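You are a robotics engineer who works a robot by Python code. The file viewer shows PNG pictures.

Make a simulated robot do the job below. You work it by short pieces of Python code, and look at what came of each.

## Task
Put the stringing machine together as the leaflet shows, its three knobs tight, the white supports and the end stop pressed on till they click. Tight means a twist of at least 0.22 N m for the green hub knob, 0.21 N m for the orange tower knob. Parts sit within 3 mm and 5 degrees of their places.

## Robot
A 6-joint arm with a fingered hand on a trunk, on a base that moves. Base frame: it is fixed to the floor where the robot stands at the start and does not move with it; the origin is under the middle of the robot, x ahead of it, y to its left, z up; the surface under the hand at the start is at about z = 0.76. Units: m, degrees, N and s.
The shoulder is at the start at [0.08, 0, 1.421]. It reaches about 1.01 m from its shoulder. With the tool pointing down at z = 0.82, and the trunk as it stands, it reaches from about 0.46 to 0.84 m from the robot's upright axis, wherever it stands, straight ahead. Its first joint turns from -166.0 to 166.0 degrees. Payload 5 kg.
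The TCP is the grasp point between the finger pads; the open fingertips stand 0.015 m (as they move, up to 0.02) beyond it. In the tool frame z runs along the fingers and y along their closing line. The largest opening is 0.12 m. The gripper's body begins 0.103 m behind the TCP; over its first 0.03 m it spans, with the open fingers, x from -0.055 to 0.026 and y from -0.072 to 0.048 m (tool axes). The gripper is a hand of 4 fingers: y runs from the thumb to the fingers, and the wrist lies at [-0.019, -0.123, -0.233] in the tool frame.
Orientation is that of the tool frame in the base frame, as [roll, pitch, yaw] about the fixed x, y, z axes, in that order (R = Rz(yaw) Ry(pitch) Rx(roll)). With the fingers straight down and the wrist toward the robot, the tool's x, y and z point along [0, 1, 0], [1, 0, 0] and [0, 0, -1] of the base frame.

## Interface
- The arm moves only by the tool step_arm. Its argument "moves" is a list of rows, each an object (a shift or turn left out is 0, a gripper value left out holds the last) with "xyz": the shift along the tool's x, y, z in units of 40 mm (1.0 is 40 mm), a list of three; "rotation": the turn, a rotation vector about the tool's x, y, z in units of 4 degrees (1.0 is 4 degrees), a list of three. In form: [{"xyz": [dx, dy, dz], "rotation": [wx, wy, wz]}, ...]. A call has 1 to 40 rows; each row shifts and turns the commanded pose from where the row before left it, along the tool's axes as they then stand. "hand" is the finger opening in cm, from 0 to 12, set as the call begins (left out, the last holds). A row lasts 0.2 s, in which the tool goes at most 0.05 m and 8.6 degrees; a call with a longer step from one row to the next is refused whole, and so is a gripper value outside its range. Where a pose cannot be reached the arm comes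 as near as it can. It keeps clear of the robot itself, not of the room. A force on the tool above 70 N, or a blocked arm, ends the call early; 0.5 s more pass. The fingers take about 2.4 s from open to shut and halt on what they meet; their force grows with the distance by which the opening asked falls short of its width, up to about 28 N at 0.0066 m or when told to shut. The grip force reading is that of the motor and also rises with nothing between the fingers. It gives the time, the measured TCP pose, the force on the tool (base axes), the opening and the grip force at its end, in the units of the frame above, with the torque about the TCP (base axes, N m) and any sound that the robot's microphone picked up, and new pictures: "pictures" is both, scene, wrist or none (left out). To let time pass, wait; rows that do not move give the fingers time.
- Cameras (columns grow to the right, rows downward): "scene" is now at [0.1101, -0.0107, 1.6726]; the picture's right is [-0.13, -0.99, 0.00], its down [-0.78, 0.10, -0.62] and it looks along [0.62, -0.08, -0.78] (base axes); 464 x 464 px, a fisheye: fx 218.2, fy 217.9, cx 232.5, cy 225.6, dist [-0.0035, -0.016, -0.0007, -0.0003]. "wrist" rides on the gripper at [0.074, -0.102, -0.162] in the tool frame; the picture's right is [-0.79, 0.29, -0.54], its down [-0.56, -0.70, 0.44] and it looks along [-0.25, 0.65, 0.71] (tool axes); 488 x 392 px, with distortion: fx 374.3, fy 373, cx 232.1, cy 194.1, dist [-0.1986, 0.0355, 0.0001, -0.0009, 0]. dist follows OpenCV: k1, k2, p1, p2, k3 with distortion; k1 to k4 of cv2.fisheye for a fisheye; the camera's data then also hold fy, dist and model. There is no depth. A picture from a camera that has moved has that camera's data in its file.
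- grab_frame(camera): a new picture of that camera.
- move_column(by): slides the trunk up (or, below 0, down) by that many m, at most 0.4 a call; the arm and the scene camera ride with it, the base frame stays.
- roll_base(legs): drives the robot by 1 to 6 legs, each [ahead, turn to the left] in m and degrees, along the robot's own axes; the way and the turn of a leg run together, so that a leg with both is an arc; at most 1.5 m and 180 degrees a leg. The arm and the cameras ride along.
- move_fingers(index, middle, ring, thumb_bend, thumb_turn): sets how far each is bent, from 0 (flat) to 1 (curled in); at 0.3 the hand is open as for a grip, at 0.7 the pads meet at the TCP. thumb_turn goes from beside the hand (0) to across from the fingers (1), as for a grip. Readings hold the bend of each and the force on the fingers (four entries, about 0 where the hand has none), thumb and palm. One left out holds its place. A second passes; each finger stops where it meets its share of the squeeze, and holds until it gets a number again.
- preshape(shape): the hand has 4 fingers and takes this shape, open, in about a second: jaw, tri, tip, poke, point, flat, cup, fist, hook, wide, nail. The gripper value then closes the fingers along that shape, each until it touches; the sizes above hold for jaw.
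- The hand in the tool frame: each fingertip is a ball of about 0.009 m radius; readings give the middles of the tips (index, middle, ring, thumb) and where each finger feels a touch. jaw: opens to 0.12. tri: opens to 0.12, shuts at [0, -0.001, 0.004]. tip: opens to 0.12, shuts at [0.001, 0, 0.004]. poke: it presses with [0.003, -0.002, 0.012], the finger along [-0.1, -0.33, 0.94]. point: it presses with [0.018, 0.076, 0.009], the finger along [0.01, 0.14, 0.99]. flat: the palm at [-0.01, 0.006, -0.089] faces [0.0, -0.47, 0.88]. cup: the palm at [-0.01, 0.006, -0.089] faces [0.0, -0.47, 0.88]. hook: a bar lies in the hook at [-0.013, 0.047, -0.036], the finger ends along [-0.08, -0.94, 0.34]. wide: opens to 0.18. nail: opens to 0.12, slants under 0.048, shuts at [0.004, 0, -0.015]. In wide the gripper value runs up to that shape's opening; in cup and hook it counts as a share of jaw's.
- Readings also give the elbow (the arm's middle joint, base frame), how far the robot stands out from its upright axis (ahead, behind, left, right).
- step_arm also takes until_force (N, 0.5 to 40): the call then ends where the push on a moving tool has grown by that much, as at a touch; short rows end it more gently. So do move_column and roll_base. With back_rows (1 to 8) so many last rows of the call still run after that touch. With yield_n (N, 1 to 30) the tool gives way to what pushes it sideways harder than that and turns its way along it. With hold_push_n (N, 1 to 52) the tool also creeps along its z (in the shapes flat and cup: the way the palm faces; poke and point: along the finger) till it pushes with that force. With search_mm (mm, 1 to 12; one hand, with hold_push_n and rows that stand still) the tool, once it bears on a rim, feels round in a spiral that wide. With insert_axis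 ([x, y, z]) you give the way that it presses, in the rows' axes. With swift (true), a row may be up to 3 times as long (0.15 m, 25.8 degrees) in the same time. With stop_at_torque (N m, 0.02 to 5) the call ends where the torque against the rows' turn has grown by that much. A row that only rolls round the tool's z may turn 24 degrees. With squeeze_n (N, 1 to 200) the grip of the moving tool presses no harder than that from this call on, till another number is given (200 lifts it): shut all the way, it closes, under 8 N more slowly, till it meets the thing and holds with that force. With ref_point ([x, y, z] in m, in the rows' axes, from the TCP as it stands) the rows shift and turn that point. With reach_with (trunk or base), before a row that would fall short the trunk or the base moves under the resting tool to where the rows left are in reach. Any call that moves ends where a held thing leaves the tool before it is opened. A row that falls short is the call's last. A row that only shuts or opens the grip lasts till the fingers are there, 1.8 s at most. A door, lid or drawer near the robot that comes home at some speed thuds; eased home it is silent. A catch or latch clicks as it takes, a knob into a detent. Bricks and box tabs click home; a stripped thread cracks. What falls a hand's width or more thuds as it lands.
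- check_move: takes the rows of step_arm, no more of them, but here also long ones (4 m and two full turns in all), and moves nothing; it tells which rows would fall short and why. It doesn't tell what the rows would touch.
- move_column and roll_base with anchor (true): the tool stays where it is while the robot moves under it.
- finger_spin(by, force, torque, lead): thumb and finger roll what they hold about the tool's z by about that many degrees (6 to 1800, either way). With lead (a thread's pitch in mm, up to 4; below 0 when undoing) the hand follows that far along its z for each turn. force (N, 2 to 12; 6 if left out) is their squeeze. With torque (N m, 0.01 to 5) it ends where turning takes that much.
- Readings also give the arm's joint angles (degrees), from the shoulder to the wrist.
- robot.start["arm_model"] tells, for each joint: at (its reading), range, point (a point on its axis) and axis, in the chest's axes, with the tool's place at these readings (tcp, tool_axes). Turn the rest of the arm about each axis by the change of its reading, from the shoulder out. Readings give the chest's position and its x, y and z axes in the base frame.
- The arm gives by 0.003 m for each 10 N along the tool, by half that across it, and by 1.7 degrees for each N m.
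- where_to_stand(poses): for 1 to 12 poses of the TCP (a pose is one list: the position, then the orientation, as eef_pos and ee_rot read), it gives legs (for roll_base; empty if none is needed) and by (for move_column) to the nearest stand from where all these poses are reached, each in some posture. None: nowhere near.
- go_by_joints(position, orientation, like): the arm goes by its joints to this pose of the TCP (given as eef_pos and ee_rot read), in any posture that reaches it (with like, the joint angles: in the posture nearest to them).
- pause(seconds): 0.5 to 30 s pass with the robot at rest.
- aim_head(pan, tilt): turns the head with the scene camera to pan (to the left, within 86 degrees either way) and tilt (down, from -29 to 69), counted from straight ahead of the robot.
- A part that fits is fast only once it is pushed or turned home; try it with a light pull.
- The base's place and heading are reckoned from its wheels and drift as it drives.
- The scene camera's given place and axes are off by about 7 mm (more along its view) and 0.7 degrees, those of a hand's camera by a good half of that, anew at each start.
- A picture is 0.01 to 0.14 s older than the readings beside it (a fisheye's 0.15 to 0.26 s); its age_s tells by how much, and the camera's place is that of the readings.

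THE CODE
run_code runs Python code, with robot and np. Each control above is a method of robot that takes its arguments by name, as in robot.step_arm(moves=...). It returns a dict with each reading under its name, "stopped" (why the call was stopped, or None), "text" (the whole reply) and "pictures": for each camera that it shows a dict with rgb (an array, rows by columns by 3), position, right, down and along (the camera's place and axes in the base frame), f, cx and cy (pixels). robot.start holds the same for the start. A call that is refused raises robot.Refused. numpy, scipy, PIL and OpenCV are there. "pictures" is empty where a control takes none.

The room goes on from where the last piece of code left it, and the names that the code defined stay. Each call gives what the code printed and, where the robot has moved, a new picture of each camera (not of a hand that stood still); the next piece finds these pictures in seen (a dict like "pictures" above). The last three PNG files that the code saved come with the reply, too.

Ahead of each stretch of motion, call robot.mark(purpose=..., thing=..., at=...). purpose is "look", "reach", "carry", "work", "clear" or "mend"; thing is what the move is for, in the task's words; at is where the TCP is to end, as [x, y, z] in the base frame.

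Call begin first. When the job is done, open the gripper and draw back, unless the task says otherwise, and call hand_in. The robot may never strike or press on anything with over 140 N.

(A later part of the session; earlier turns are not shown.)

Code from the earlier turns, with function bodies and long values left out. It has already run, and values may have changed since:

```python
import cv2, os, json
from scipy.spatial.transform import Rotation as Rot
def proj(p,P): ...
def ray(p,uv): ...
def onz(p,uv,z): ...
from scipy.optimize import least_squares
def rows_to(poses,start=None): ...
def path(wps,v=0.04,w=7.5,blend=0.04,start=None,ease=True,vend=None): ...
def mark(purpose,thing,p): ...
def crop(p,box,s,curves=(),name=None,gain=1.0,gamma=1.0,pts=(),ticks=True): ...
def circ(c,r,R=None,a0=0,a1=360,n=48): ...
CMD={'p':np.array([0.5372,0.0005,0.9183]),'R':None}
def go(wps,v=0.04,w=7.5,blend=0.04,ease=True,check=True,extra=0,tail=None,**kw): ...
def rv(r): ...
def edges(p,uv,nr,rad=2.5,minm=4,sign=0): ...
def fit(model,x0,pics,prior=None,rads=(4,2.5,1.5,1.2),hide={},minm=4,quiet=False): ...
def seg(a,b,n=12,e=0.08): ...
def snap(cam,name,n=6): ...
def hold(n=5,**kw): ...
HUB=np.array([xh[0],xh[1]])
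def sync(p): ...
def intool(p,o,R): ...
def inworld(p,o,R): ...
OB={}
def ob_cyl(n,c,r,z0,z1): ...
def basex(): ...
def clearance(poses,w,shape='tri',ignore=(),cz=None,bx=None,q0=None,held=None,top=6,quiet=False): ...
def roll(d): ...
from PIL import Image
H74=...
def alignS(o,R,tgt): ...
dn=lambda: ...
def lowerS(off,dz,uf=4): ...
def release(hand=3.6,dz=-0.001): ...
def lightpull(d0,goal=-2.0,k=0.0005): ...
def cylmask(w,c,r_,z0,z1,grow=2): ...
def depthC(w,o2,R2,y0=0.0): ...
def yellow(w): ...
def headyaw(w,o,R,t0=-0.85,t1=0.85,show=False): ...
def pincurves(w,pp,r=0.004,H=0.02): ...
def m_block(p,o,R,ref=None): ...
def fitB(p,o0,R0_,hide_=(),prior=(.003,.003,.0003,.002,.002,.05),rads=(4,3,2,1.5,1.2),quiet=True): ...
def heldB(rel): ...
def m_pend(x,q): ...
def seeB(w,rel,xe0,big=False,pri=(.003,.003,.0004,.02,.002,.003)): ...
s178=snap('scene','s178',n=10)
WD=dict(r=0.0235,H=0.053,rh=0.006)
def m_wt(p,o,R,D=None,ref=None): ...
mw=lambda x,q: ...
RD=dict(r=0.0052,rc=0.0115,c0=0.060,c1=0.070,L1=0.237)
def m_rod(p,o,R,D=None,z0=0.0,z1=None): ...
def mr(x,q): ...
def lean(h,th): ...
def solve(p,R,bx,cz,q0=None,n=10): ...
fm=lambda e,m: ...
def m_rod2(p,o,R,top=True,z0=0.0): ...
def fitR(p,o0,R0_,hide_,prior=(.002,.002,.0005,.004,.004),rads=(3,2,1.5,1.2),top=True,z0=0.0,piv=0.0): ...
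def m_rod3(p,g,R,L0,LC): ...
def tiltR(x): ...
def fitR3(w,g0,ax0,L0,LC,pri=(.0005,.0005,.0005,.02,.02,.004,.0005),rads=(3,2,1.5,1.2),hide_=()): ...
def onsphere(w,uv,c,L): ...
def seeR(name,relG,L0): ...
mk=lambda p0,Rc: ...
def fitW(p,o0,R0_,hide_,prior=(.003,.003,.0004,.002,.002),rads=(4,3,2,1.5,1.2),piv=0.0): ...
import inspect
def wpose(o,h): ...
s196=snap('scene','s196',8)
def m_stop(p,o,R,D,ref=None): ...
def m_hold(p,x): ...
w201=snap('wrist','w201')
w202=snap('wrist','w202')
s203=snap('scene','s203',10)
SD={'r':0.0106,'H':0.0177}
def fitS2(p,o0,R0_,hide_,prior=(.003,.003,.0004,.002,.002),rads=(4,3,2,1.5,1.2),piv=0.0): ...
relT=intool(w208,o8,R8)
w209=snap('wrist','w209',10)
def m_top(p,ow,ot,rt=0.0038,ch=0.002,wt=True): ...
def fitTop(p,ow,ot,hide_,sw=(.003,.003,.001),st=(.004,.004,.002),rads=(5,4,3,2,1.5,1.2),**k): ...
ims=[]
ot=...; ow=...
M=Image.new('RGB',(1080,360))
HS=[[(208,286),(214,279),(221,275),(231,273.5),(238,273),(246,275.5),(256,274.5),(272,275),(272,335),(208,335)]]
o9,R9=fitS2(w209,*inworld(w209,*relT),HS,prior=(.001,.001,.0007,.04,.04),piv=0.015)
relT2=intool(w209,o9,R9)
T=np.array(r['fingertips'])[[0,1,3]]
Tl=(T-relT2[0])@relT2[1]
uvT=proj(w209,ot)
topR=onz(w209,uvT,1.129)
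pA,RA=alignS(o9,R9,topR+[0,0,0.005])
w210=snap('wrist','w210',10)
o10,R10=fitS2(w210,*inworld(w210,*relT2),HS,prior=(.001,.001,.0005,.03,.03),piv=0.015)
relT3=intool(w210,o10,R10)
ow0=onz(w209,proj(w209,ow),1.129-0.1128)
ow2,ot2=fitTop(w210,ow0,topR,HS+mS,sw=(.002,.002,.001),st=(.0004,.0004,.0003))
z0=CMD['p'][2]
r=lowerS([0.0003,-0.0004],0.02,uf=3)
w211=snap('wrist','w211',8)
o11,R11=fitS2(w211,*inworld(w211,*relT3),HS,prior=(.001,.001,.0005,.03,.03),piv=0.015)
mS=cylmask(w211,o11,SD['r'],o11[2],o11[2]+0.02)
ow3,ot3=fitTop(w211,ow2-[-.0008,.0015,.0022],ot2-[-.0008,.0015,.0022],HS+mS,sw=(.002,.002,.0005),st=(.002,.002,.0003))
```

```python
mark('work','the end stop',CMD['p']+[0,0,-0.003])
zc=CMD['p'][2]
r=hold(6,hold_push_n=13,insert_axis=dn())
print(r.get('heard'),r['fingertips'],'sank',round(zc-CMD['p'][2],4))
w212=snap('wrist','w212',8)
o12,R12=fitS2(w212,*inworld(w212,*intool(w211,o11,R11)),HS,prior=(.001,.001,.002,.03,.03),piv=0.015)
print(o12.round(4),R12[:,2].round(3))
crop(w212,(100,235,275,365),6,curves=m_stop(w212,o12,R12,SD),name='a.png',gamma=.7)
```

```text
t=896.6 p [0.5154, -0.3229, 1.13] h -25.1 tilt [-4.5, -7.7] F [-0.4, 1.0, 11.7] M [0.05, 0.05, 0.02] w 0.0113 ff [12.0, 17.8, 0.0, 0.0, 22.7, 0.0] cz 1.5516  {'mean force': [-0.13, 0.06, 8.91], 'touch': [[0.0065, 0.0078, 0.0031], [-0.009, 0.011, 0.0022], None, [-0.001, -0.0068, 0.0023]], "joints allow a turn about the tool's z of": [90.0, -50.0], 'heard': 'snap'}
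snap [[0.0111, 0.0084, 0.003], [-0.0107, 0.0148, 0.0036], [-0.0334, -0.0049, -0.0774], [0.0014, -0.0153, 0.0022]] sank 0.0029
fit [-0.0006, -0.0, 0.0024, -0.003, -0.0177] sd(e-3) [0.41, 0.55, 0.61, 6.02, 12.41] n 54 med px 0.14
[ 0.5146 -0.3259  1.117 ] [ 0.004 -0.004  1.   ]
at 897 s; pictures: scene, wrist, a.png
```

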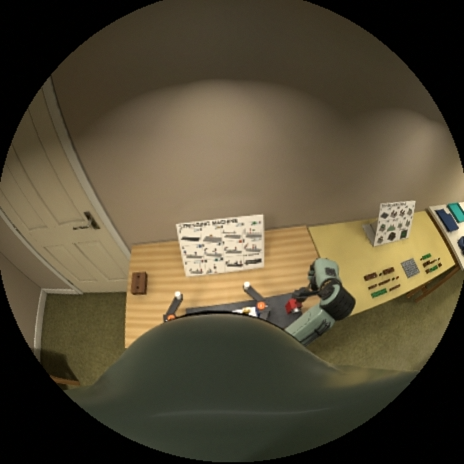

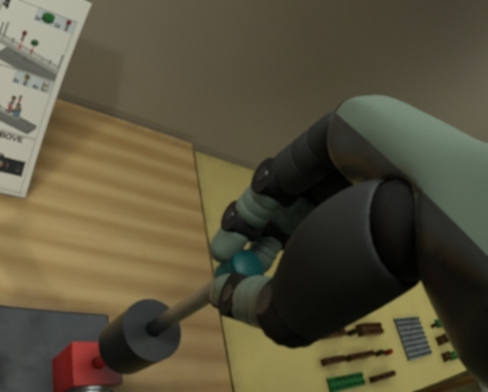

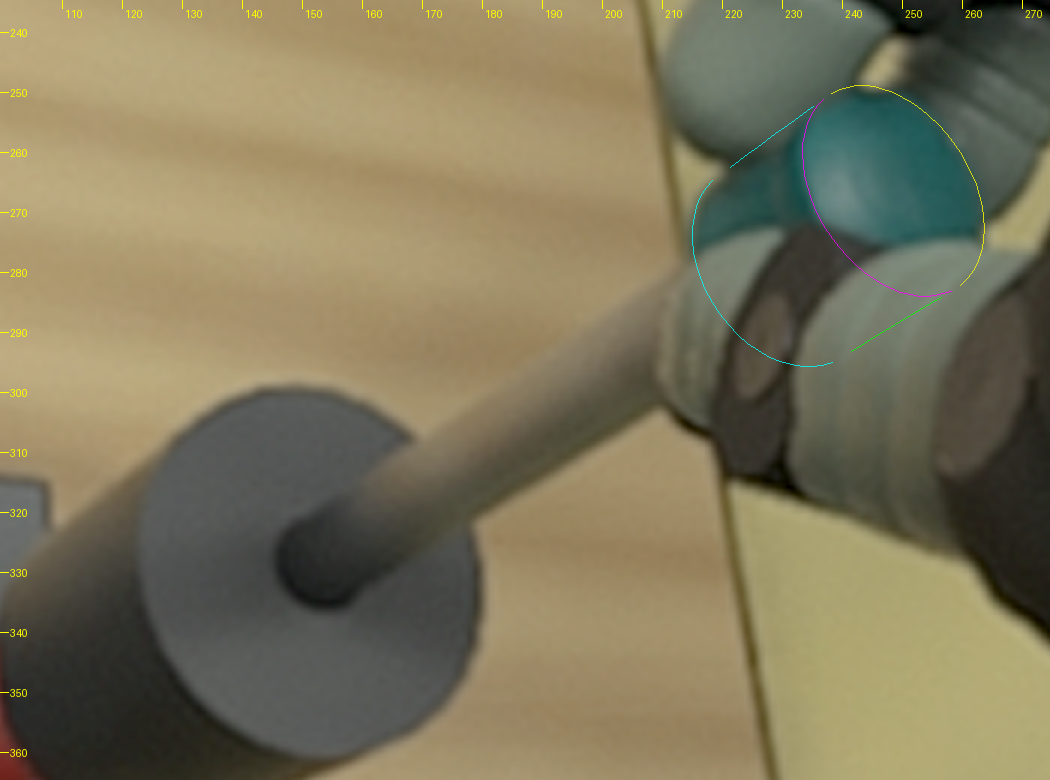

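```python
r=lightpull(0.0046,goal=-1.8)
print(r.get('heard'))
w213=snap('wrist','w213',8)
o13,R13=fitS2(w213,*inworld(w213,*intool(w211,o11,R11)),HS,prior=(.001,.001,.002,.03,.03),piv=0.015)
print(o13.round(4),R13[:,2].round(3))
crop(w213,(100,235,275,365),6,curves=m_stop(w213,o13,R13,SD),name='a.png',gamma=.7)
```

```text
t=897.9 p [0.5158, -0.323, 1.1301] h -25.2 tilt [-4.2, -7.8] F [0.2, 0.8, 3.8] M [0.04, 0.04, 0.01] w 0.0116 ff [14.1, 18.0, 0.1, 0.0, 22.2, 0.0] cz 1.5524  {'mean force': [-0.43, 0.68, 3.56], 'touch': [[0.0049, 0.0081, 0.0037], [-0.0095, 0.0111, 0.0026], None, [-0.002, -0.0084, 0.0021]], "joints allow a turn about the tool's z of": [90.0, -50.0]}
t=898.9 p [0.5157, -0.3229, 1.1303] h -25.2 tilt [-4.2, -7.7] F [0.4, 0.2, -0.7] M [0.08, 0.07, 0.0] w 0.0113 ff [12.5, 17.6, 0.1, 0.0, 21.0, 0.0] cz 1.5525  {'mean force': [0.02, 0.38, -2.43], 'touch': [[0.0048, 0.0078, 0.0028], [-0.0101, 0.0123, 0.0018], None, [-0.0018, -0.0084, 0.0014]], "joints allow a turn about the tool's z of": [90.0, -50.0]}
None
fit [-0.0007, -0.0008, 0.0023, -0.0091, -0.0042] sd(e-3) [0.42, 0.57, 0.64, 6.39, 12.45] n 53 med px 0.17
[ 0.5142 -0.3267  1.1169] [ 0.02  -0.004  1.   ]
at 899 s; pictures: scene, wrist, a.png
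```

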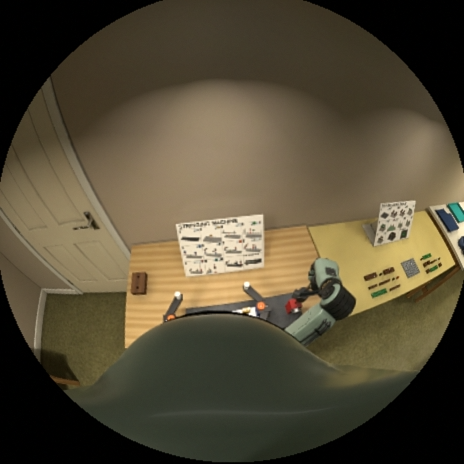

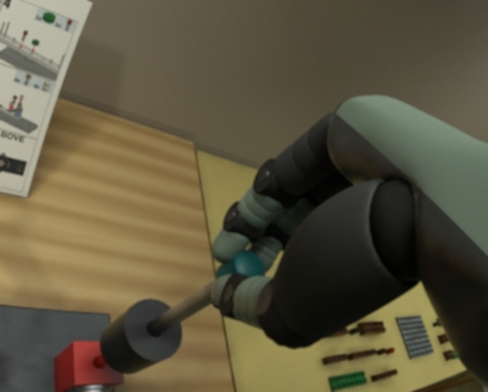

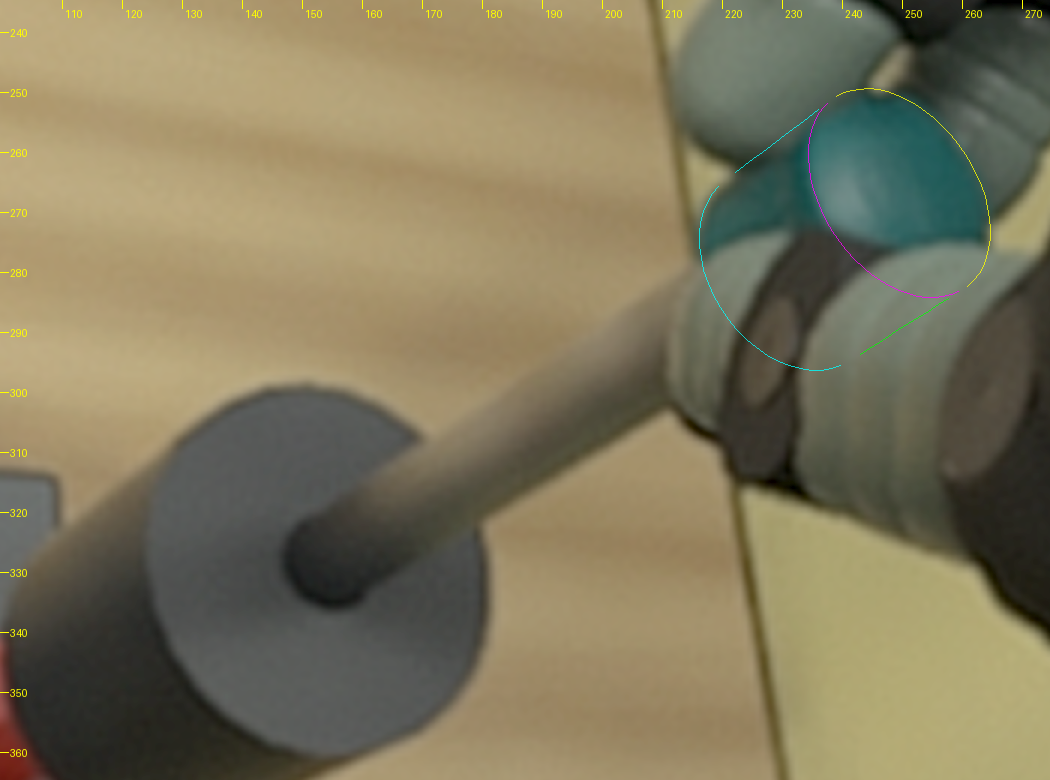

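```python
p0=CMD['p'].copy()
mark('clear','the end stop',p0+[-0.22,0,0.04])
r=release(4.5,-0.001)
print(r['fingertips'])
w214=snap('wrist','w214',6)
crop(w214,(100,195,300,365),5,name='a.png',gamma=.7)
pu=CMD['p']+[0,0,0.04]
ps=path([(pu,CMD['R'])],0.015,start=(CMD['p'],CMD['R']))
print(robot.check_move(moves=rows_to(ps,(CMD['p'],CMD['R'])))['text'][:200])
```

```text
t=900.0 p [0.5159, -0.3231, 1.1298] h -25.0 tilt [-4.3, -7.7] F [0.9, 0.6, -0.1] M [0.02, -0.01, 0.0] w 0.0291 ff [0.0, 0.0, 0.0, 0.1, 0.1, 0.0] cz 1.5525  {'mean force': [0.08, 0.06, 0.28], "joints allow a turn about the tool's z of": [90.0, -50.0]}
[[0.0099, 0.0216, 0.0043], [-0.0114, 0.0249, 0.0036], [-0.0339, -0.0074, -0.0745], [-0.0003, -0.0235, 0.0036]]
every row is in reach
fingertips at the last pose, as now bent (base frame): [[0.642, -0.222, 1.171], [0.624, -0.237, 1.172], [0.578, -0.209, 1.235], [0.595, -0.178, 1.163]]
at 901 s; pictures: scene, wrist, a.png
```

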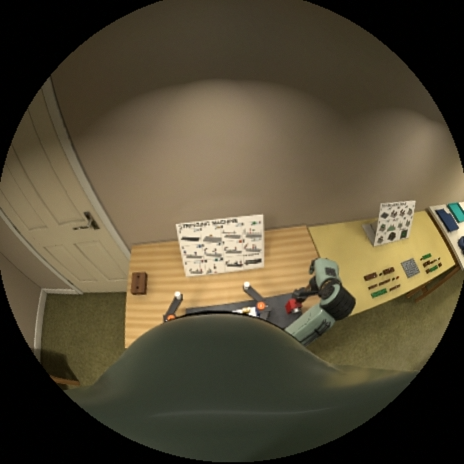

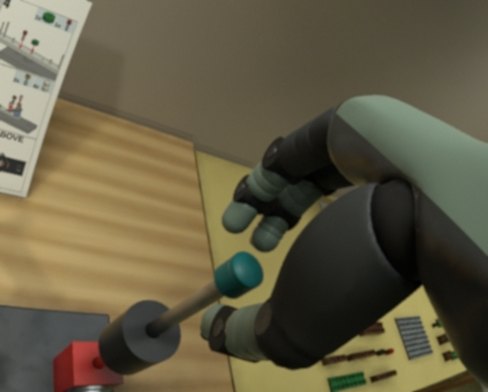

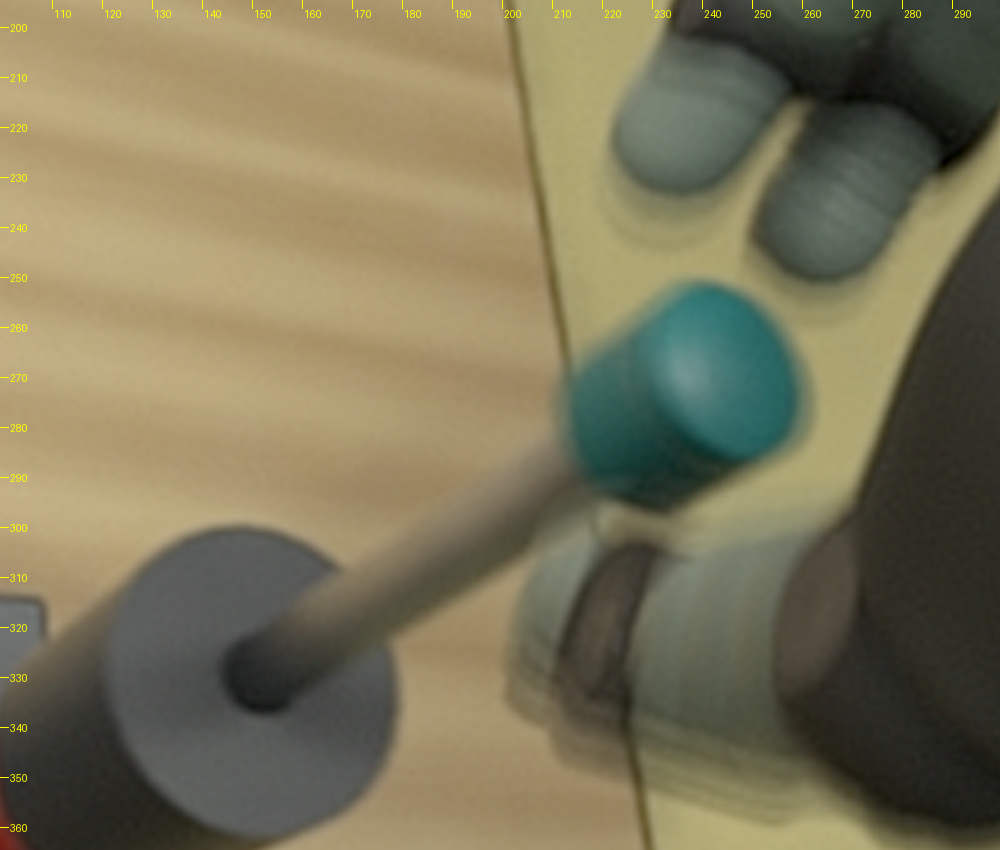

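```python
Ru=CMD['R']@Rot.from_euler('x',-6,degrees=True).as_matrix()
pu=CMD['p']+[0,0,0.06]
ob_cyl('stop',[0.5145,-0.325],0.013,1.116,1.139)
ps=path([(pu,Ru)],0.02,w=3,start=(CMD['p'],CMD['R']))
q,e,best=clearance(ps,0.045,top=3)
clearance([(pu+[-d,0,0],Ru) for d in(0,0.02,0.04,0.06)],0.045,top=3,bx=basex()-0.03)
r=go([(pu,Ru)],v=0.02,w=3)
w215=snap('wrist','w215',8)
r=roll(-0.22)
s216=snap('scene','s216',12);w216=snap('wrist','w216',8)
c=proj(s216,[0.5,-0.05,0.88]);crop(s216,(c[0]-95,c[1]-65,c[0]+95,c[1]+50),6,name='a.png',gamma=0.8,ticks=False)
crop(w216,(0,0,488,392),2,name='b.png',gamma=.8,ticks=False)
crop(w215,(60,215,270,392),5,name='c.png',gamma=.7)
```

```text
ik err 0.0000 elbow x 0.09 q [65.0, 1.0, 140.0, 30.0, -95.0, -25.0] min margin 7 step 2 | stop-thumb 6mm@0, rod-thumb 10mm@0, weight-thumb 103mm@0
ik err 0.0000 elbow x 0.09 q [71.0, -1.0, 142.0, 34.0, -98.0, -28.0] min margin 5 step 4 | stop-thumb 32mm@0, rod-thumb 44mm@0, weight-thumb 152mm@0
t=902.0 p [0.5162, -0.3245, 1.1918] h -25.1 tilt [-7.0, -13.0] F [0.3, 0.9, -0.2] M [0.01, 0.02, -0.01] w 0.047 ff [0.0, 0.1, 0.0, 0.0, 0.0, 0.1] cz 1.5525  {"joints allow a turn about the tool's z of": [80.0, -40.0]}
   read-cmd mm [0.3, -1.4, 2.0] deg [-0.14, 0.18, -0.2]
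t=904.0 p [0.2959, -0.3263, 1.1889] h -24.9 tilt [-6.9, -12.8] F [0.3, -0.3, -0.5] M [0.01, 0.05, 0.01] w 0.047 ff [0.1, 0.0, 0.0, 0.0, 0.0, 0.0] cz 1.5526  
base [-7.4000e-02 -1.3000e-03  1.5526e+00] [0.2331, 0.3499, -26.2]
at 904 s; pictures: scene, wrist, a.png, b.png, c.png
```

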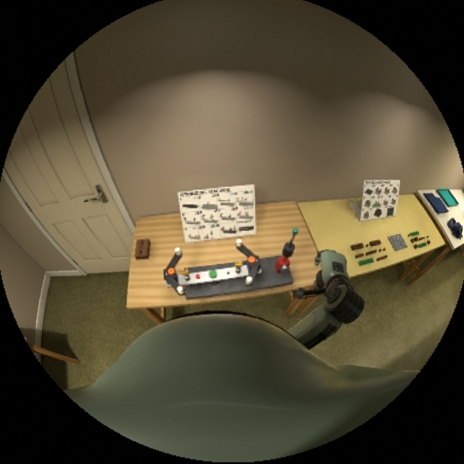

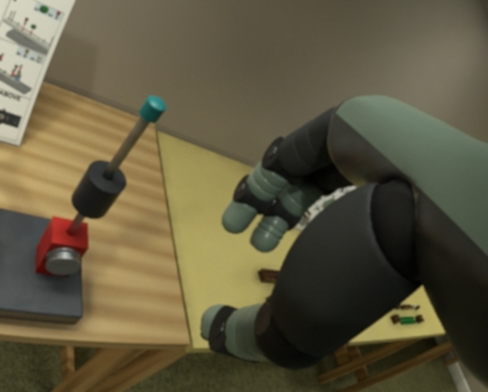

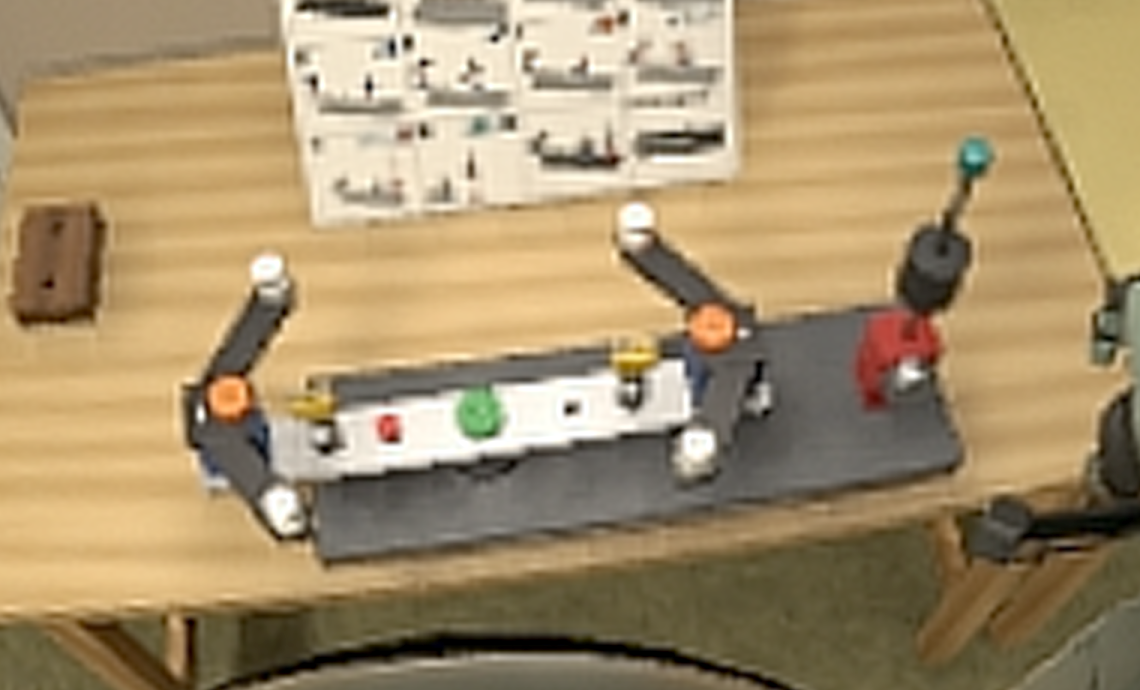

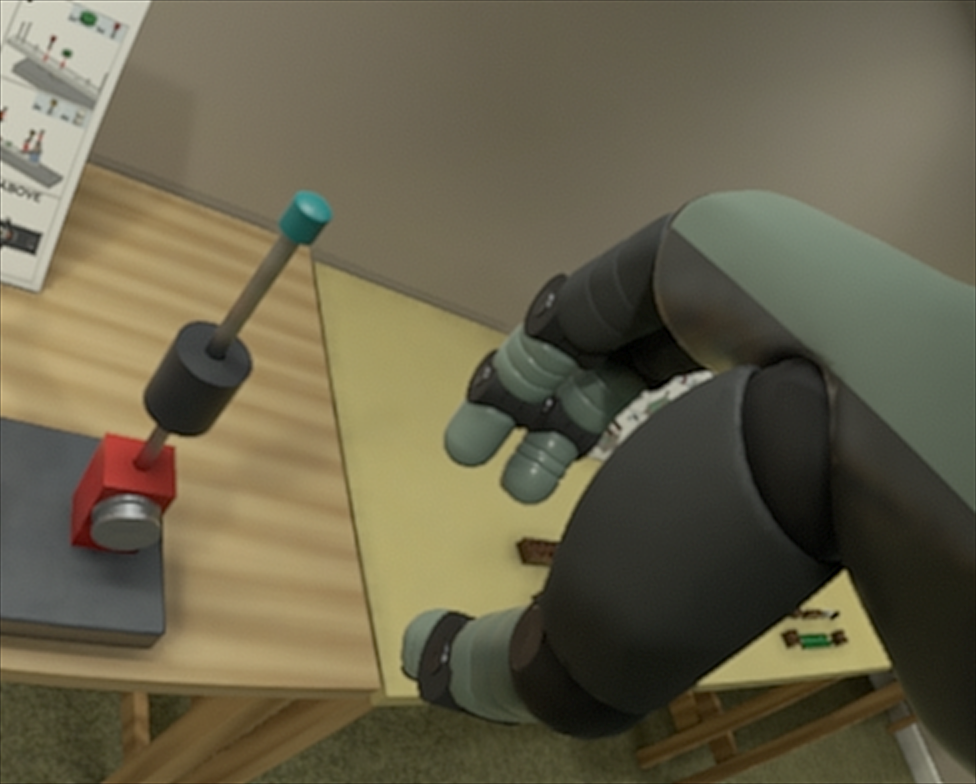

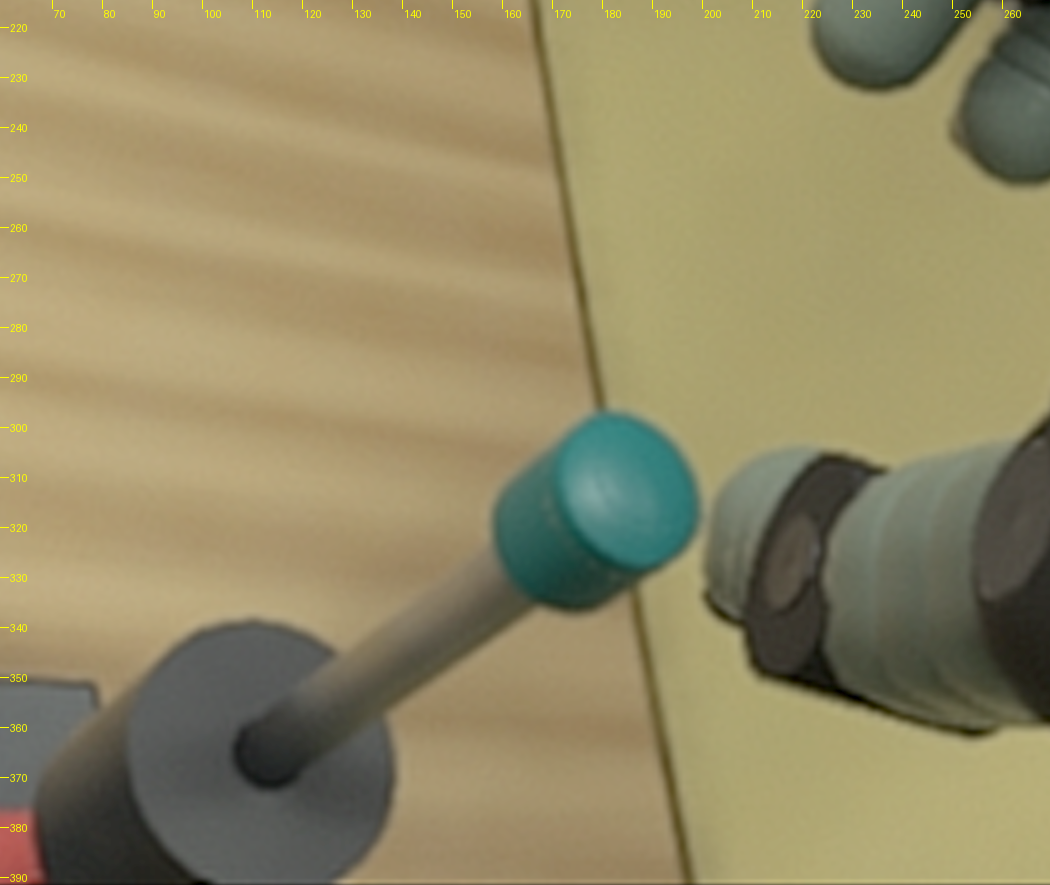

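```python
for n in('plate','bar','towerL','towerR','block'):
    R_=OB[n][3];print(n,OB[n][1].round(4),'yaw %.2f'%np.degrees(np.arctan2(R_[1,0],R_[0,0])))
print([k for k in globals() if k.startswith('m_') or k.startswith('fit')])
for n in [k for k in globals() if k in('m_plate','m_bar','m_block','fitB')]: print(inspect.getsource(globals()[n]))
# side view: rod, weight and stop
ow4,ot4=onz(w216,(107.5,176.5),1.016),None
oS4,RS4=fitS2(w216,onz(w216,(150,114),1.1165),np.eye(3),[],prior=(.003,.003,.001,.01,.01),rads=(6,4,3,2,1.5))
oW4,RW4=fitW(w216,np.array([*ow4[:2],0.9594]),np.eye(3),[],prior=(.003,.003,.001,.01,.01),rads=(6,4,3,2,1.5))
print('stop',oS4.round(4),RS4[:,2].round(3),'weight',oW4.round(4),RW4[:,2].round(3),'hole',onz(w216,(71.5,231.5),0.8886).round(4))
crop(w216,(20,85,180,290),5,curves=m_stop(w216,oS4,RS4,SD)+m_wt(w216,oW4,RW4),name='a.png',gamma=.7)
oS5,RS5=fitS2(w215,[0.5145,-0.325,1.1165],np.eye(3),[],prior=(.003,.003,.001,.03,.03),rads=(6,4,3,2,1.5))
print('stop in w215',oS5.round(4),RS5[:,2].round(3),'weight top',onz(w215,(113,365),1.016).round(4))
```

```text
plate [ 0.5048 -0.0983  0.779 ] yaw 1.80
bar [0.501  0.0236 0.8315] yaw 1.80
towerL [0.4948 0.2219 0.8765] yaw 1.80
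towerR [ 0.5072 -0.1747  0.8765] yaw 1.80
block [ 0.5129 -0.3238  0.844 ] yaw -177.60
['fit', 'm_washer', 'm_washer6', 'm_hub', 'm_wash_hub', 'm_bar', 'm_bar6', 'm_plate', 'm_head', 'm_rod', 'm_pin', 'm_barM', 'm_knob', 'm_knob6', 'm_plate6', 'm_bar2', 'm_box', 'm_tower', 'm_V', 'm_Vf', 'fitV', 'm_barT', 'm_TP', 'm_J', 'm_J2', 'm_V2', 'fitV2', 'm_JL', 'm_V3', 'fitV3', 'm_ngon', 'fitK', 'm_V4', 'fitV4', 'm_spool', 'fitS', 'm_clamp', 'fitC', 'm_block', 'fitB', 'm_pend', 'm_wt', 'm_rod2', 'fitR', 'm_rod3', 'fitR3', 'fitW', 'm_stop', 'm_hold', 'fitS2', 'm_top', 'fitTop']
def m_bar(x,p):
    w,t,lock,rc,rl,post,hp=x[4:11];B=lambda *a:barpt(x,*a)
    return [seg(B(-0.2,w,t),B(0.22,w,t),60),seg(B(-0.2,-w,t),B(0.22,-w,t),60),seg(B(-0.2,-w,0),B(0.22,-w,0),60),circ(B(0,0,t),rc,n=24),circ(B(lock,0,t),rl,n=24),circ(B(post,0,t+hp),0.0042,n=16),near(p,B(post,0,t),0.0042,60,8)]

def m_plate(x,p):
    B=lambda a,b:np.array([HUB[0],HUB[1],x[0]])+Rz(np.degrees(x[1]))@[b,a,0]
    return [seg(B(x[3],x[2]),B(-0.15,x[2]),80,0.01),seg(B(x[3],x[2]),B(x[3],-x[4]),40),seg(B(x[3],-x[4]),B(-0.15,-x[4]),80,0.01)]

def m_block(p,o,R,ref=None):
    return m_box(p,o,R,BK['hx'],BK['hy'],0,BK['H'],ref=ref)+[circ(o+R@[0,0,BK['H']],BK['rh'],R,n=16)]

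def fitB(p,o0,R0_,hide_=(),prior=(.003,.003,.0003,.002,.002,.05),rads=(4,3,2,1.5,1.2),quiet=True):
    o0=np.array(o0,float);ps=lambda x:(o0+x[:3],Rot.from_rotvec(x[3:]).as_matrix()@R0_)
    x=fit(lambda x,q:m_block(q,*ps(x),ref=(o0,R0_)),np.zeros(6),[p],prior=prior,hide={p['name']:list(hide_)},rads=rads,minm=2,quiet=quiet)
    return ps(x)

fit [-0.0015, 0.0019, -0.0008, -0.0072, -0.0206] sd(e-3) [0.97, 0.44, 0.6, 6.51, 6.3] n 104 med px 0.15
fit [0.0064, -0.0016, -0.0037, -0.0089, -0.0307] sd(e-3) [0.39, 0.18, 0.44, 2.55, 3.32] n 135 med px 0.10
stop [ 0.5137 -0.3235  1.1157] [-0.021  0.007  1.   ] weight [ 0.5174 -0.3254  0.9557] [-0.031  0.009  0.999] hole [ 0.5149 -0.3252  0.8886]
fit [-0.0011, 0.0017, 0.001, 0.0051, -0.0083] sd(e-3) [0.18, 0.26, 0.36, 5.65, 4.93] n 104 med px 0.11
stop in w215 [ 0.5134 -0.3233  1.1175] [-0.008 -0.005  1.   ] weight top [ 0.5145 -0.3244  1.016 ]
at 904 s; pictures: a.png
```

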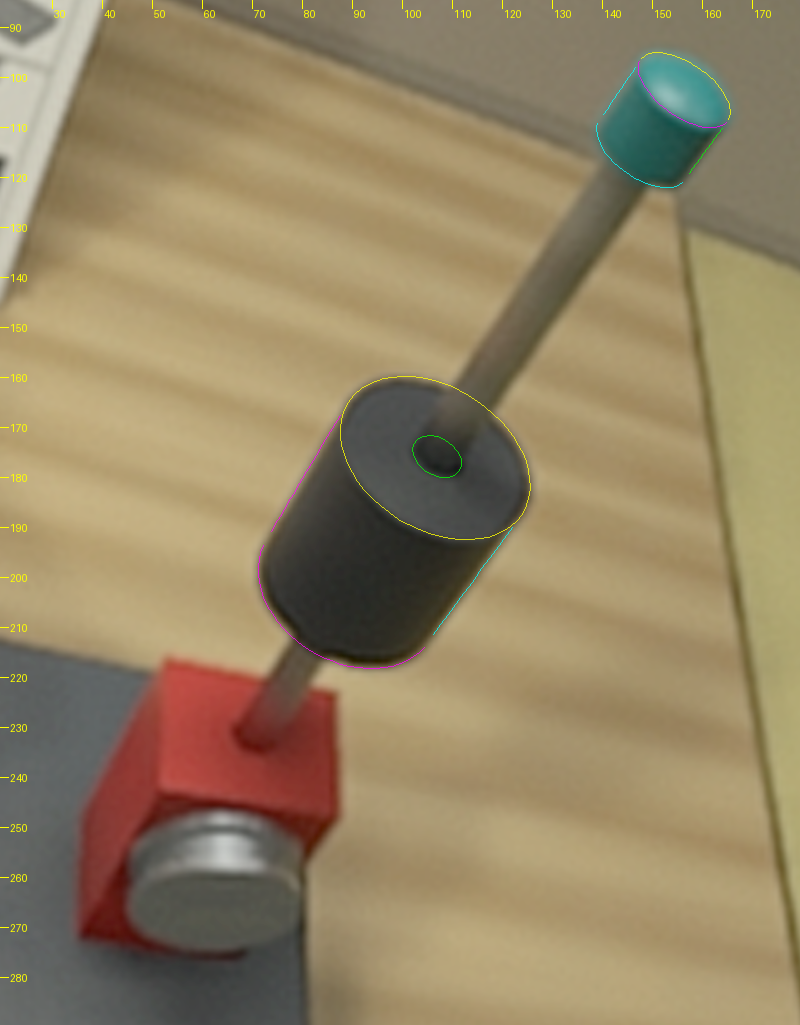

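```python
pics={k:v for k,v in globals().items() if isinstance(v,dict) and 'rgb' in v and 'position' in v and k[0] in 'ws' and k[1:].isdigit()}
def ortho(p,z,box=(0.38,0.63,-0.40,0.28),s=1500):
    xs=np.linspace(box[1],box[0],int((box[1]-box[0])*s));ys=np.linspace(box[3],box[2],int((box[3]-box[2])*s))
    X,Y=np.meshgrid(xs,ys,indexing='ij');uv=np.nan_to_num(proj(p,np.stack([X,Y,np.full_like(X,z)],-1)),nan=-99).astype(np.float32)
    return cv2.remap(p['rgb'],uv[...,0],uv[...,1],cv2.INTER_CUBIC)
Image.fromarray(np.vstack([ortho(s216,0.799),ortho(s216,0.843)])).save('a.png')
L=[]
for k,p in pics.items():
    if k[0]=='w' and int(k[1:])>=145:
        uv=proj(p,np.array([[0.528,-0.08,0.843],[0.522,0.1,0.843],[0.588,-0.08,0.799],[0.582,0.1,0.799]]))
        if np.isfinite(uv).all() and (uv>5).all() and (uv<[483,387]).all():L.append(k)
print(L,HUB)
```

```text
['w164', 'w165'] [0.50101664 0.02361991]
at 904 s; pictures: a.png
```

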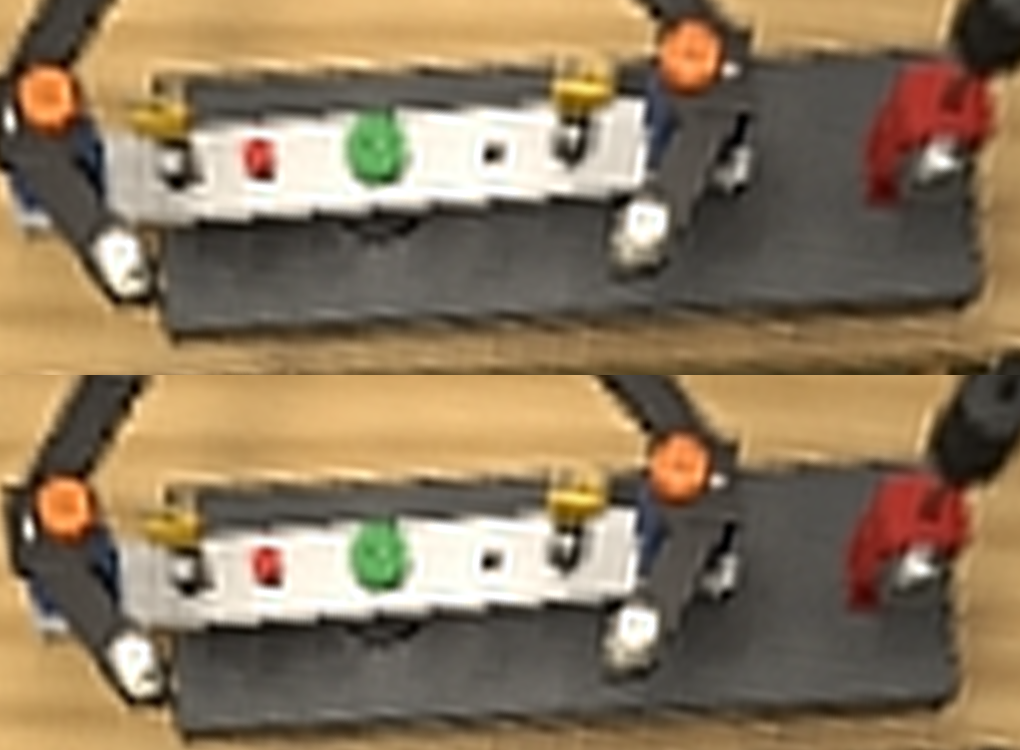

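```python
def edgeyaw(p,x0,z,y0,y1,yaw0,skip=(),rads=(3,2,1.5),n=120):
    ys=np.linspace(y0,y1,n);ys=np.array([y for y in ys if not any(a<y<b for a,b in skip)]);c=np.array([x0,-np.tan(np.radians(yaw0))])
    for rad in rads:
        P=np.c_[c[0]+c[1]*(ys-HUB[1]),ys,np.full(len(ys),z)];uv=proj(p,P);t=proj(p,P+[c[1]*1e-3,1e-3,0])-uv;t/=np.linalg.norm(t,axis=1,keepdims=True);nr=np.c_[t[:,1],-t[:,0]]
        good=np.isfinite(uv).all(1)&np.isfinite(nr).all(1);uv,nr=uv[good],nr[good]
        off,ok,m=edges(p,uv,nr,rad,4);Q=onz(p,(uv+nr*off[:,None])[ok],z)
        rr=least_squares(lambda c:(c[0]+c[1]*(Q[:,1]-HUB[1])-Q[:,0])/0.0004,c,loss='cauchy');c=rr.x
    return round(c[0],4),round(-np.degrees(np.arctan(c[1])),2),len(Q),round(np.median(np.abs(rr.fun))*0.4,2)
for p in(s216,s203,s196,s178):
    print(p['name'],'plate far',edgeyaw(p,0.586,0.799,-0.30,0.15,2,skip=[(-0.21,-0.06)]),'bar far',edgeyaw(p,0.529,0.843,-0.13,0.14,3,skip=[(-0.13,-0.085),(0.0,0.05)]),'bar near',edgeyaw(p,0.473,0.843,-0.13,0.17,3))
print('plate near',edgeyaw(s216,0.416,0.799,-0.35,0.16,2))
for k in('w164','w165'):
    p=pics[k];print(k,'plate far',edgeyaw(p,0.586,0.799,-0.10,0.16,2,rads=(8,4,2)),'bar far',edgeyaw(p,0.529,0.843,-0.09,0.14,3,rads=(6,3,2)))
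crop(pics['w164'],(0,0,488,392),2,name='a.png',gamma=.8)
```

```text
s216 plate far (np.float64(0.5844), np.float64(2.01), 80, np.float64(1.06)) bar far (np.float64(0.5303), np.float64(3.37), 79, np.float64(1.08)) bar near (np.float64(0.4714), np.float64(4.0), 120, np.float64(0.99))
s203 plate far (np.float64(0.5837), np.float64(2.19), 80, np.float64(0.97)) bar far (np.float64(0.5293), np.float64(3.54), 79, np.float64(0.78)) bar near (np.float64(0.4708), np.float64(3.81), 100, np.float64(0.74))
s196 plate far (np.float64(0.5836), np.float64(2.16), 80, np.float64(0.98)) bar far (np.float64(0.5291), np.float64(3.47), 79, np.float64(0.83)) bar near (np.float64(0.4711), np.float64(3.59), 120, np.float64(0.81))
s178 plate far (np.float64(0.5836), np.float64(3.18), 71, np.float64(1.06)) bar far (np.float64(0.5294), np.float64(3.7), 79, np.float64(0.64)) bar near (np.float64(0.4709), np.float64(3.59), 120, np.float64(0.73))
plate near (np.float64(0.4042), np.float64(2.28), 120, np.float64(1.29))
w164 plate far (np.float64(0.5824), np.float64(2.15), 66, np.float64(0.13)) bar far (np.float64(0.5273), np.float64(3.87), 75, np.float64(0.13))
w165 plate far (np.float64(0.5836), np.float64(1.32), 54, np.float64(0.3)) bar far (np.float64(0.5273), np.float64(3.77), 72, np.float64(0.06))
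at 904 s; pictures: a.png
```

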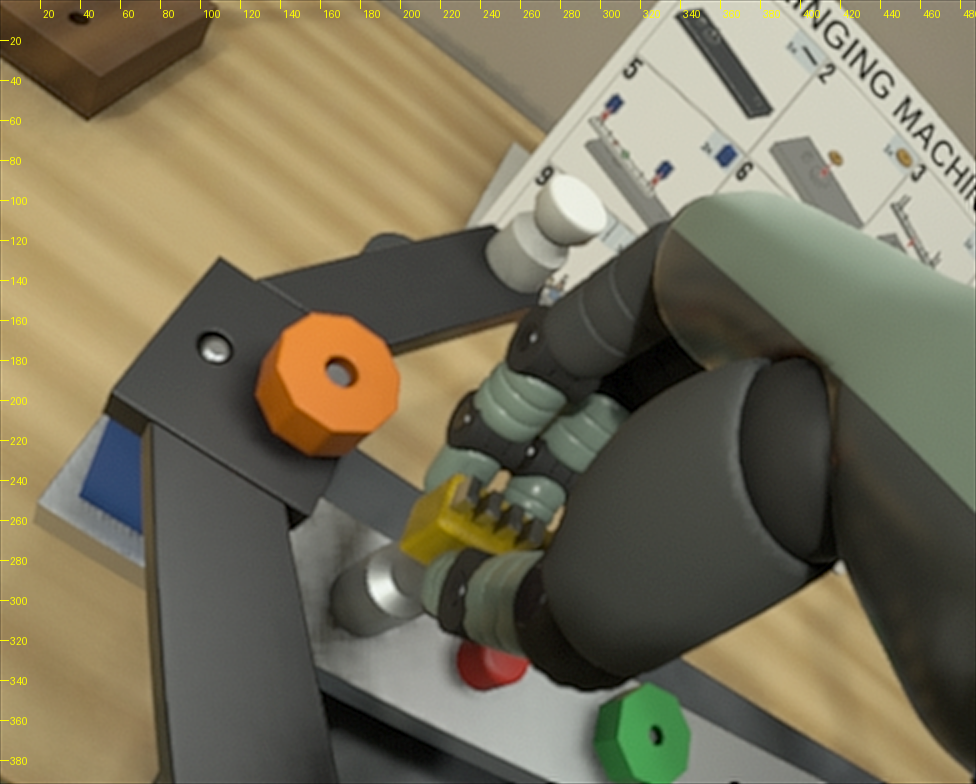

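```python
for k in sorted([k for k in pics if k[0]=='s'],key=lambda k:int(k[1:])):
    p=pics[k]
    try:
        f=lambda t:'%.4f %5.2f n%d e%.1f'%t
        print(k.ljust(5),'cam',p['position'].round(2),'| plate far',f(edgeyaw(p,0.584,0.799,-0.34,0.15,2,skip=[(-0.21,-0.06)])),'| bar far',f(edgeyaw(p,0.529,0.843,-0.13,0.14,2.6,skip=[(-0.13,-0.085),(0.0,0.05)])),'| near',f(edgeyaw(p,0.472,0.843,-0.13,0.17,2.6)))
    except Exception as e: print(k,'-')
```

```text
s1    cam [ 0.11 -0.02  1.67] | plate far 0.5833  2.05 n84 e0.7 | bar far 0.5535 -4.39 n78 e2.9 | near 0.4656  0.21 n58 e2.4
s4    cam [ 0.11 -0.02  1.67] | plate far 0.5837  1.84 n84 e0.9 | bar far 0.4930 -23.93 n10 e0.7 | near 0.4646 -0.40 n42 e4.2
s21 -
s27   cam [ 0.11 -0.02  1.67] | plate far 0.5823  2.05 n74 e1.3 | bar far 0.5284  1.94 n61 e0.8 | near 0.4701  1.43 n97 e0.8
s34   cam [ 0.25 -0.01  1.67] | plate far 0.5838  1.89 n76 e0.8 | bar far 0.5267  2.83 n65 e0.6 | near 0.4906 -0.66 n100 e1.3
s44   cam [ 0.11 -0.02  1.67] | plate far 0.5837  1.68 n78 e0.9 | bar far 0.5280  2.47 n76 e1.1 | near 0.4720  0.33 n105 e0.8
s55   cam [ 0.11 -0.02  1.67] | plate far 0.5839  1.42 n77 e1.0 | bar far 0.5284  1.99 n79 e0.8 | near 0.4708  1.69 n120 e0.8
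s56   cam [ 0.23 -0.01  1.57] | plate far 0.5850  1.76 n83 e0.8 | bar far 0.5287  2.11 n79 e0.7 | near 0.4709  1.78 n120 e0.5
s60   cam [ 0.03 -0.02  1.8 ] | plate far 0.5834  1.87 n69 e1.2 | bar far 0.5284  1.26 n79 e0.9 | near 0.4698  2.09 n120 e0.9
s65   cam [ 0.03 -0.02  1.8 ] | plate far 0.5825  2.27 n77 e1.7 | bar far 0.5290  1.19 n79 e1.3 | near 0.4705  1.83 n84 e1.1
s66   cam [ 0.22 -0.01  1.57] | plate far 0.5836  1.93 n64 e1.0 | bar far 0.5274  2.30 n41 e0.5 | near 0.4701  2.20 n73 e0.6
s67   cam [ 0.22 -0.01  1.57] | plate far 0.5825  2.05 n61 e0.8 | bar far 0.5267  2.56 n39 e0.5 | near 0.4696  2.30 n77 e0.8
s70   cam [ 0.   -0.02  1.8 ] | plate far 0.5824  2.12 n83 e1.2 | bar far 0.5271  2.55 n79 e1.1 | near 0.4686  2.67 n120 e0.9
s72   cam [ 0.   -0.02  1.8 ] | plate far 0.5817  2.24 n82 e1.1 | bar far 0.5274  2.67 n79 e1.1 | near 0.4683  2.64 n120 e0.8
s73   cam [ 0.   -0.02  1.8 ] | plate far 0.5826  2.06 n83 e1.2 | bar far 0.5275  2.91 n79 e1.2 | near 0.4687  2.66 n120 e1.0
s77   cam [ 0.   -0.02  1.62] | plate far 0.5818  2.25 n84 e1.3 | bar far 0.5277  2.44 n78 e1.2 | near 0.4699  2.19 n106 e1.1
s82   cam [ 0.   -0.02  1.51] | plate far 0.5813  2.04 n79 e1.3 | bar far 0.5272  2.09 n79 e0.9 | near 0.4690  2.72 n120 e1.0
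s86   cam [ 0.   -0.02  1.8 ] | plate far 0.5824  2.04 n83 e1.3 | bar far 0.5271  3.04 n79 e1.1 | near 0.4687  2.84 n120 e0.9
s89   cam [ 0.   -0.02  1.67] | plate far 0.5820  1.95 n84 e1.4 | bar far 0.5275  2.28 n79 e0.9 | near 0.4689  2.49 n120 e1.0
s92   cam [ 0.   -0.02  1.67] | plate far 0.5820  2.05 n82 e1.4 | bar far 0.5274  2.61 n75 e1.3 | near 0.4698  1.91 n109 e1.4
s106  cam [ 0.   -0.02  1.67] | plate far 0.5820  1.82 n84 e1.3 | bar far 0.5280  3.25 n79 e1.1 | near 0.4697  3.21 n120 e1.0
s107  cam [ 0.   -0.02  1.67] | plate far 0.5821  1.93 n84 e1.3 | bar far 0.5281  3.22 n79 e1.1 | near 0.4699  3.37 n120 e1.0
s110  cam [ 0.   -0.02  1.67] | plate far 0.5819  2.40 n73 e1.6 | bar far 0.5280  3.23 n79 e1.1 | near 0.4697  3.33 n120 e1.0
s116  cam [ 0.   -0.02  1.63] | plate far 0.5826  2.17 n80 e1.2 | bar far 0.5282  3.69 n79 e1.2 | near 0.4721  2.21 n115 e1.6
s119  cam [ 0.   -0.02  1.63] | plate far 0.5821  2.07 n82 e1.2 | bar far 0.5285  3.58 n76 e0.9 | near 0.4699  3.36 n93 e1.5
s144  cam [ 0.17 -0.01  1.52] | plate far 0.5845  1.87 n80 e1.1 | bar far 0.5295  3.32 n67 e0.6 | near 0.4715  3.41 n90 e0.8
s153  cam [ 0.17 -0.01  1.69] | plate far 0.5841  1.98 n83 e0.8 | bar far 0.5289  3.62 n78 e0.8 | near 0.4710  3.24 n111 e0.8
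s172  cam [ 0.17 -0.01  1.71] | plate far 0.5837  2.18 n84 e1.0 | bar far 0.5296  3.39 n79 e0.8 | near 0.4711  3.36 n117 e0.8
s178  cam [ 0.17 -0.01  1.71] | plate far 0.5836  3.13 n75 e1.1 | bar far 0.5294  3.70 n79 e0.6 | near 0.4709  3.59 n120 e0.7
s195  cam [ 0.17 -0.01  1.78] | plate far 0.5844  2.11 n62 e1.0 | bar far 0.5290  3.64 n75 e1.4 | near 0.4718  3.63 n80 e1.4
s196  cam [ 0.17 -0.01  1.78] | plate far 0.5836  2.13 n84 e0.9 | bar far 0.5291  3.47 n79 e0.8 | near 0.4711  3.59 n120 e0.8
s198  cam [ 0.17 -0.01  1.78] | plate far 0.5837  2.19 n84 e0.9 | bar far 0.5291  3.48 n79 e0.8 | near 0.4711  3.58 n120 e0.8
s203  cam [ 0.17 -0.01  1.78] | plate far 0.5839  2.19 n84 e0.9 | bar far 0.5293  3.54 n79 e0.8 | near 0.4708  3.81 n100 e0.7
s204  cam [ 0.25 -0.01  1.54] | plate far 0.5824  2.12 n83 e0.6 | bar far 0.5277  3.76 n71 e0.6 | near 0.4698  4.14 n108 e0.9
s216  cam [ 0.03 -0.02  1.8 ] | plate far 0.5844  2.11 n83 e1.1 | bar far 0.5303  3.37 n79 e1.1 | near 0.4714  4.00 n120 e1.0
at 904 s; pictures: none, as the robot has not moved
```

```python
import linecache
keys=[k for k in linecache.cache if not k.startswith('/') or 'piece' in k]
print(len(keys),keys[:3],keys[-3:])
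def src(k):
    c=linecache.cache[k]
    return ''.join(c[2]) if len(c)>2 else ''
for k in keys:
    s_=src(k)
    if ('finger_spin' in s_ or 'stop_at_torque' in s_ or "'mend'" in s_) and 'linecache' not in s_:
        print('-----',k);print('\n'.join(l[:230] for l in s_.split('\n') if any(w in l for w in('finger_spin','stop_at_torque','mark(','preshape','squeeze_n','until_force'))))
```

```text
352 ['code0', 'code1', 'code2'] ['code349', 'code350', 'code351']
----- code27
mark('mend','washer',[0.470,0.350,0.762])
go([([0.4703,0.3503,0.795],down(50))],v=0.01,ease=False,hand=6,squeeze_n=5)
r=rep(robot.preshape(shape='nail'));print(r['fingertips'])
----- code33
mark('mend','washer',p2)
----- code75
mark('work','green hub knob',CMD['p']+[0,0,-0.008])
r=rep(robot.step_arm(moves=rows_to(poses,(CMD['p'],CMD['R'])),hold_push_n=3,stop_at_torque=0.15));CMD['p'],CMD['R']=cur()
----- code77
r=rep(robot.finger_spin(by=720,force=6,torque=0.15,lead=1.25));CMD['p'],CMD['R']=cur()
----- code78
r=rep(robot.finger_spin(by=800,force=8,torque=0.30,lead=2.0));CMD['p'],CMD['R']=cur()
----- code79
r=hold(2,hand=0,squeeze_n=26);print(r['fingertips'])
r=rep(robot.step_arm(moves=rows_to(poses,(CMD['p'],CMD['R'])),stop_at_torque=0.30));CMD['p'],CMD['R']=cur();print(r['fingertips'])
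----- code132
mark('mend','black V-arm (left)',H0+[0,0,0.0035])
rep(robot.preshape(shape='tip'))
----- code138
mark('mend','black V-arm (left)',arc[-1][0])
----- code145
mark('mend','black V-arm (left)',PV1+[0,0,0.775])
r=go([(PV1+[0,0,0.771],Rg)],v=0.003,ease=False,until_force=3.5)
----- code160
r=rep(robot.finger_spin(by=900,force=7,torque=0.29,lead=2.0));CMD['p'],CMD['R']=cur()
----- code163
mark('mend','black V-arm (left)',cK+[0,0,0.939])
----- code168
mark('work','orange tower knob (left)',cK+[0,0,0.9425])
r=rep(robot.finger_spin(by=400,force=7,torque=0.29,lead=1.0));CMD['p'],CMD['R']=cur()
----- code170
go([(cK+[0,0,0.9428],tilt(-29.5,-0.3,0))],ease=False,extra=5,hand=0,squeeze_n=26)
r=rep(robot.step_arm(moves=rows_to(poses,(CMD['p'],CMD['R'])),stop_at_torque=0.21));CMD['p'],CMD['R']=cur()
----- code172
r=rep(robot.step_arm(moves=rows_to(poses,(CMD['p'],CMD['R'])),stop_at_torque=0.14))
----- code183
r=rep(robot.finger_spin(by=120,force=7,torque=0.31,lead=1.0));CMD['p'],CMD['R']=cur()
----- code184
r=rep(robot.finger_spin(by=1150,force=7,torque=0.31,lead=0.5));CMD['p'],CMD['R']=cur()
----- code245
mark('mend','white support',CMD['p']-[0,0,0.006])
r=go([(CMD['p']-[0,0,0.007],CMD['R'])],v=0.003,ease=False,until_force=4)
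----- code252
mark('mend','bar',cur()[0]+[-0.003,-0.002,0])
at 904 s; pictures: none, as the robot has not moved
```

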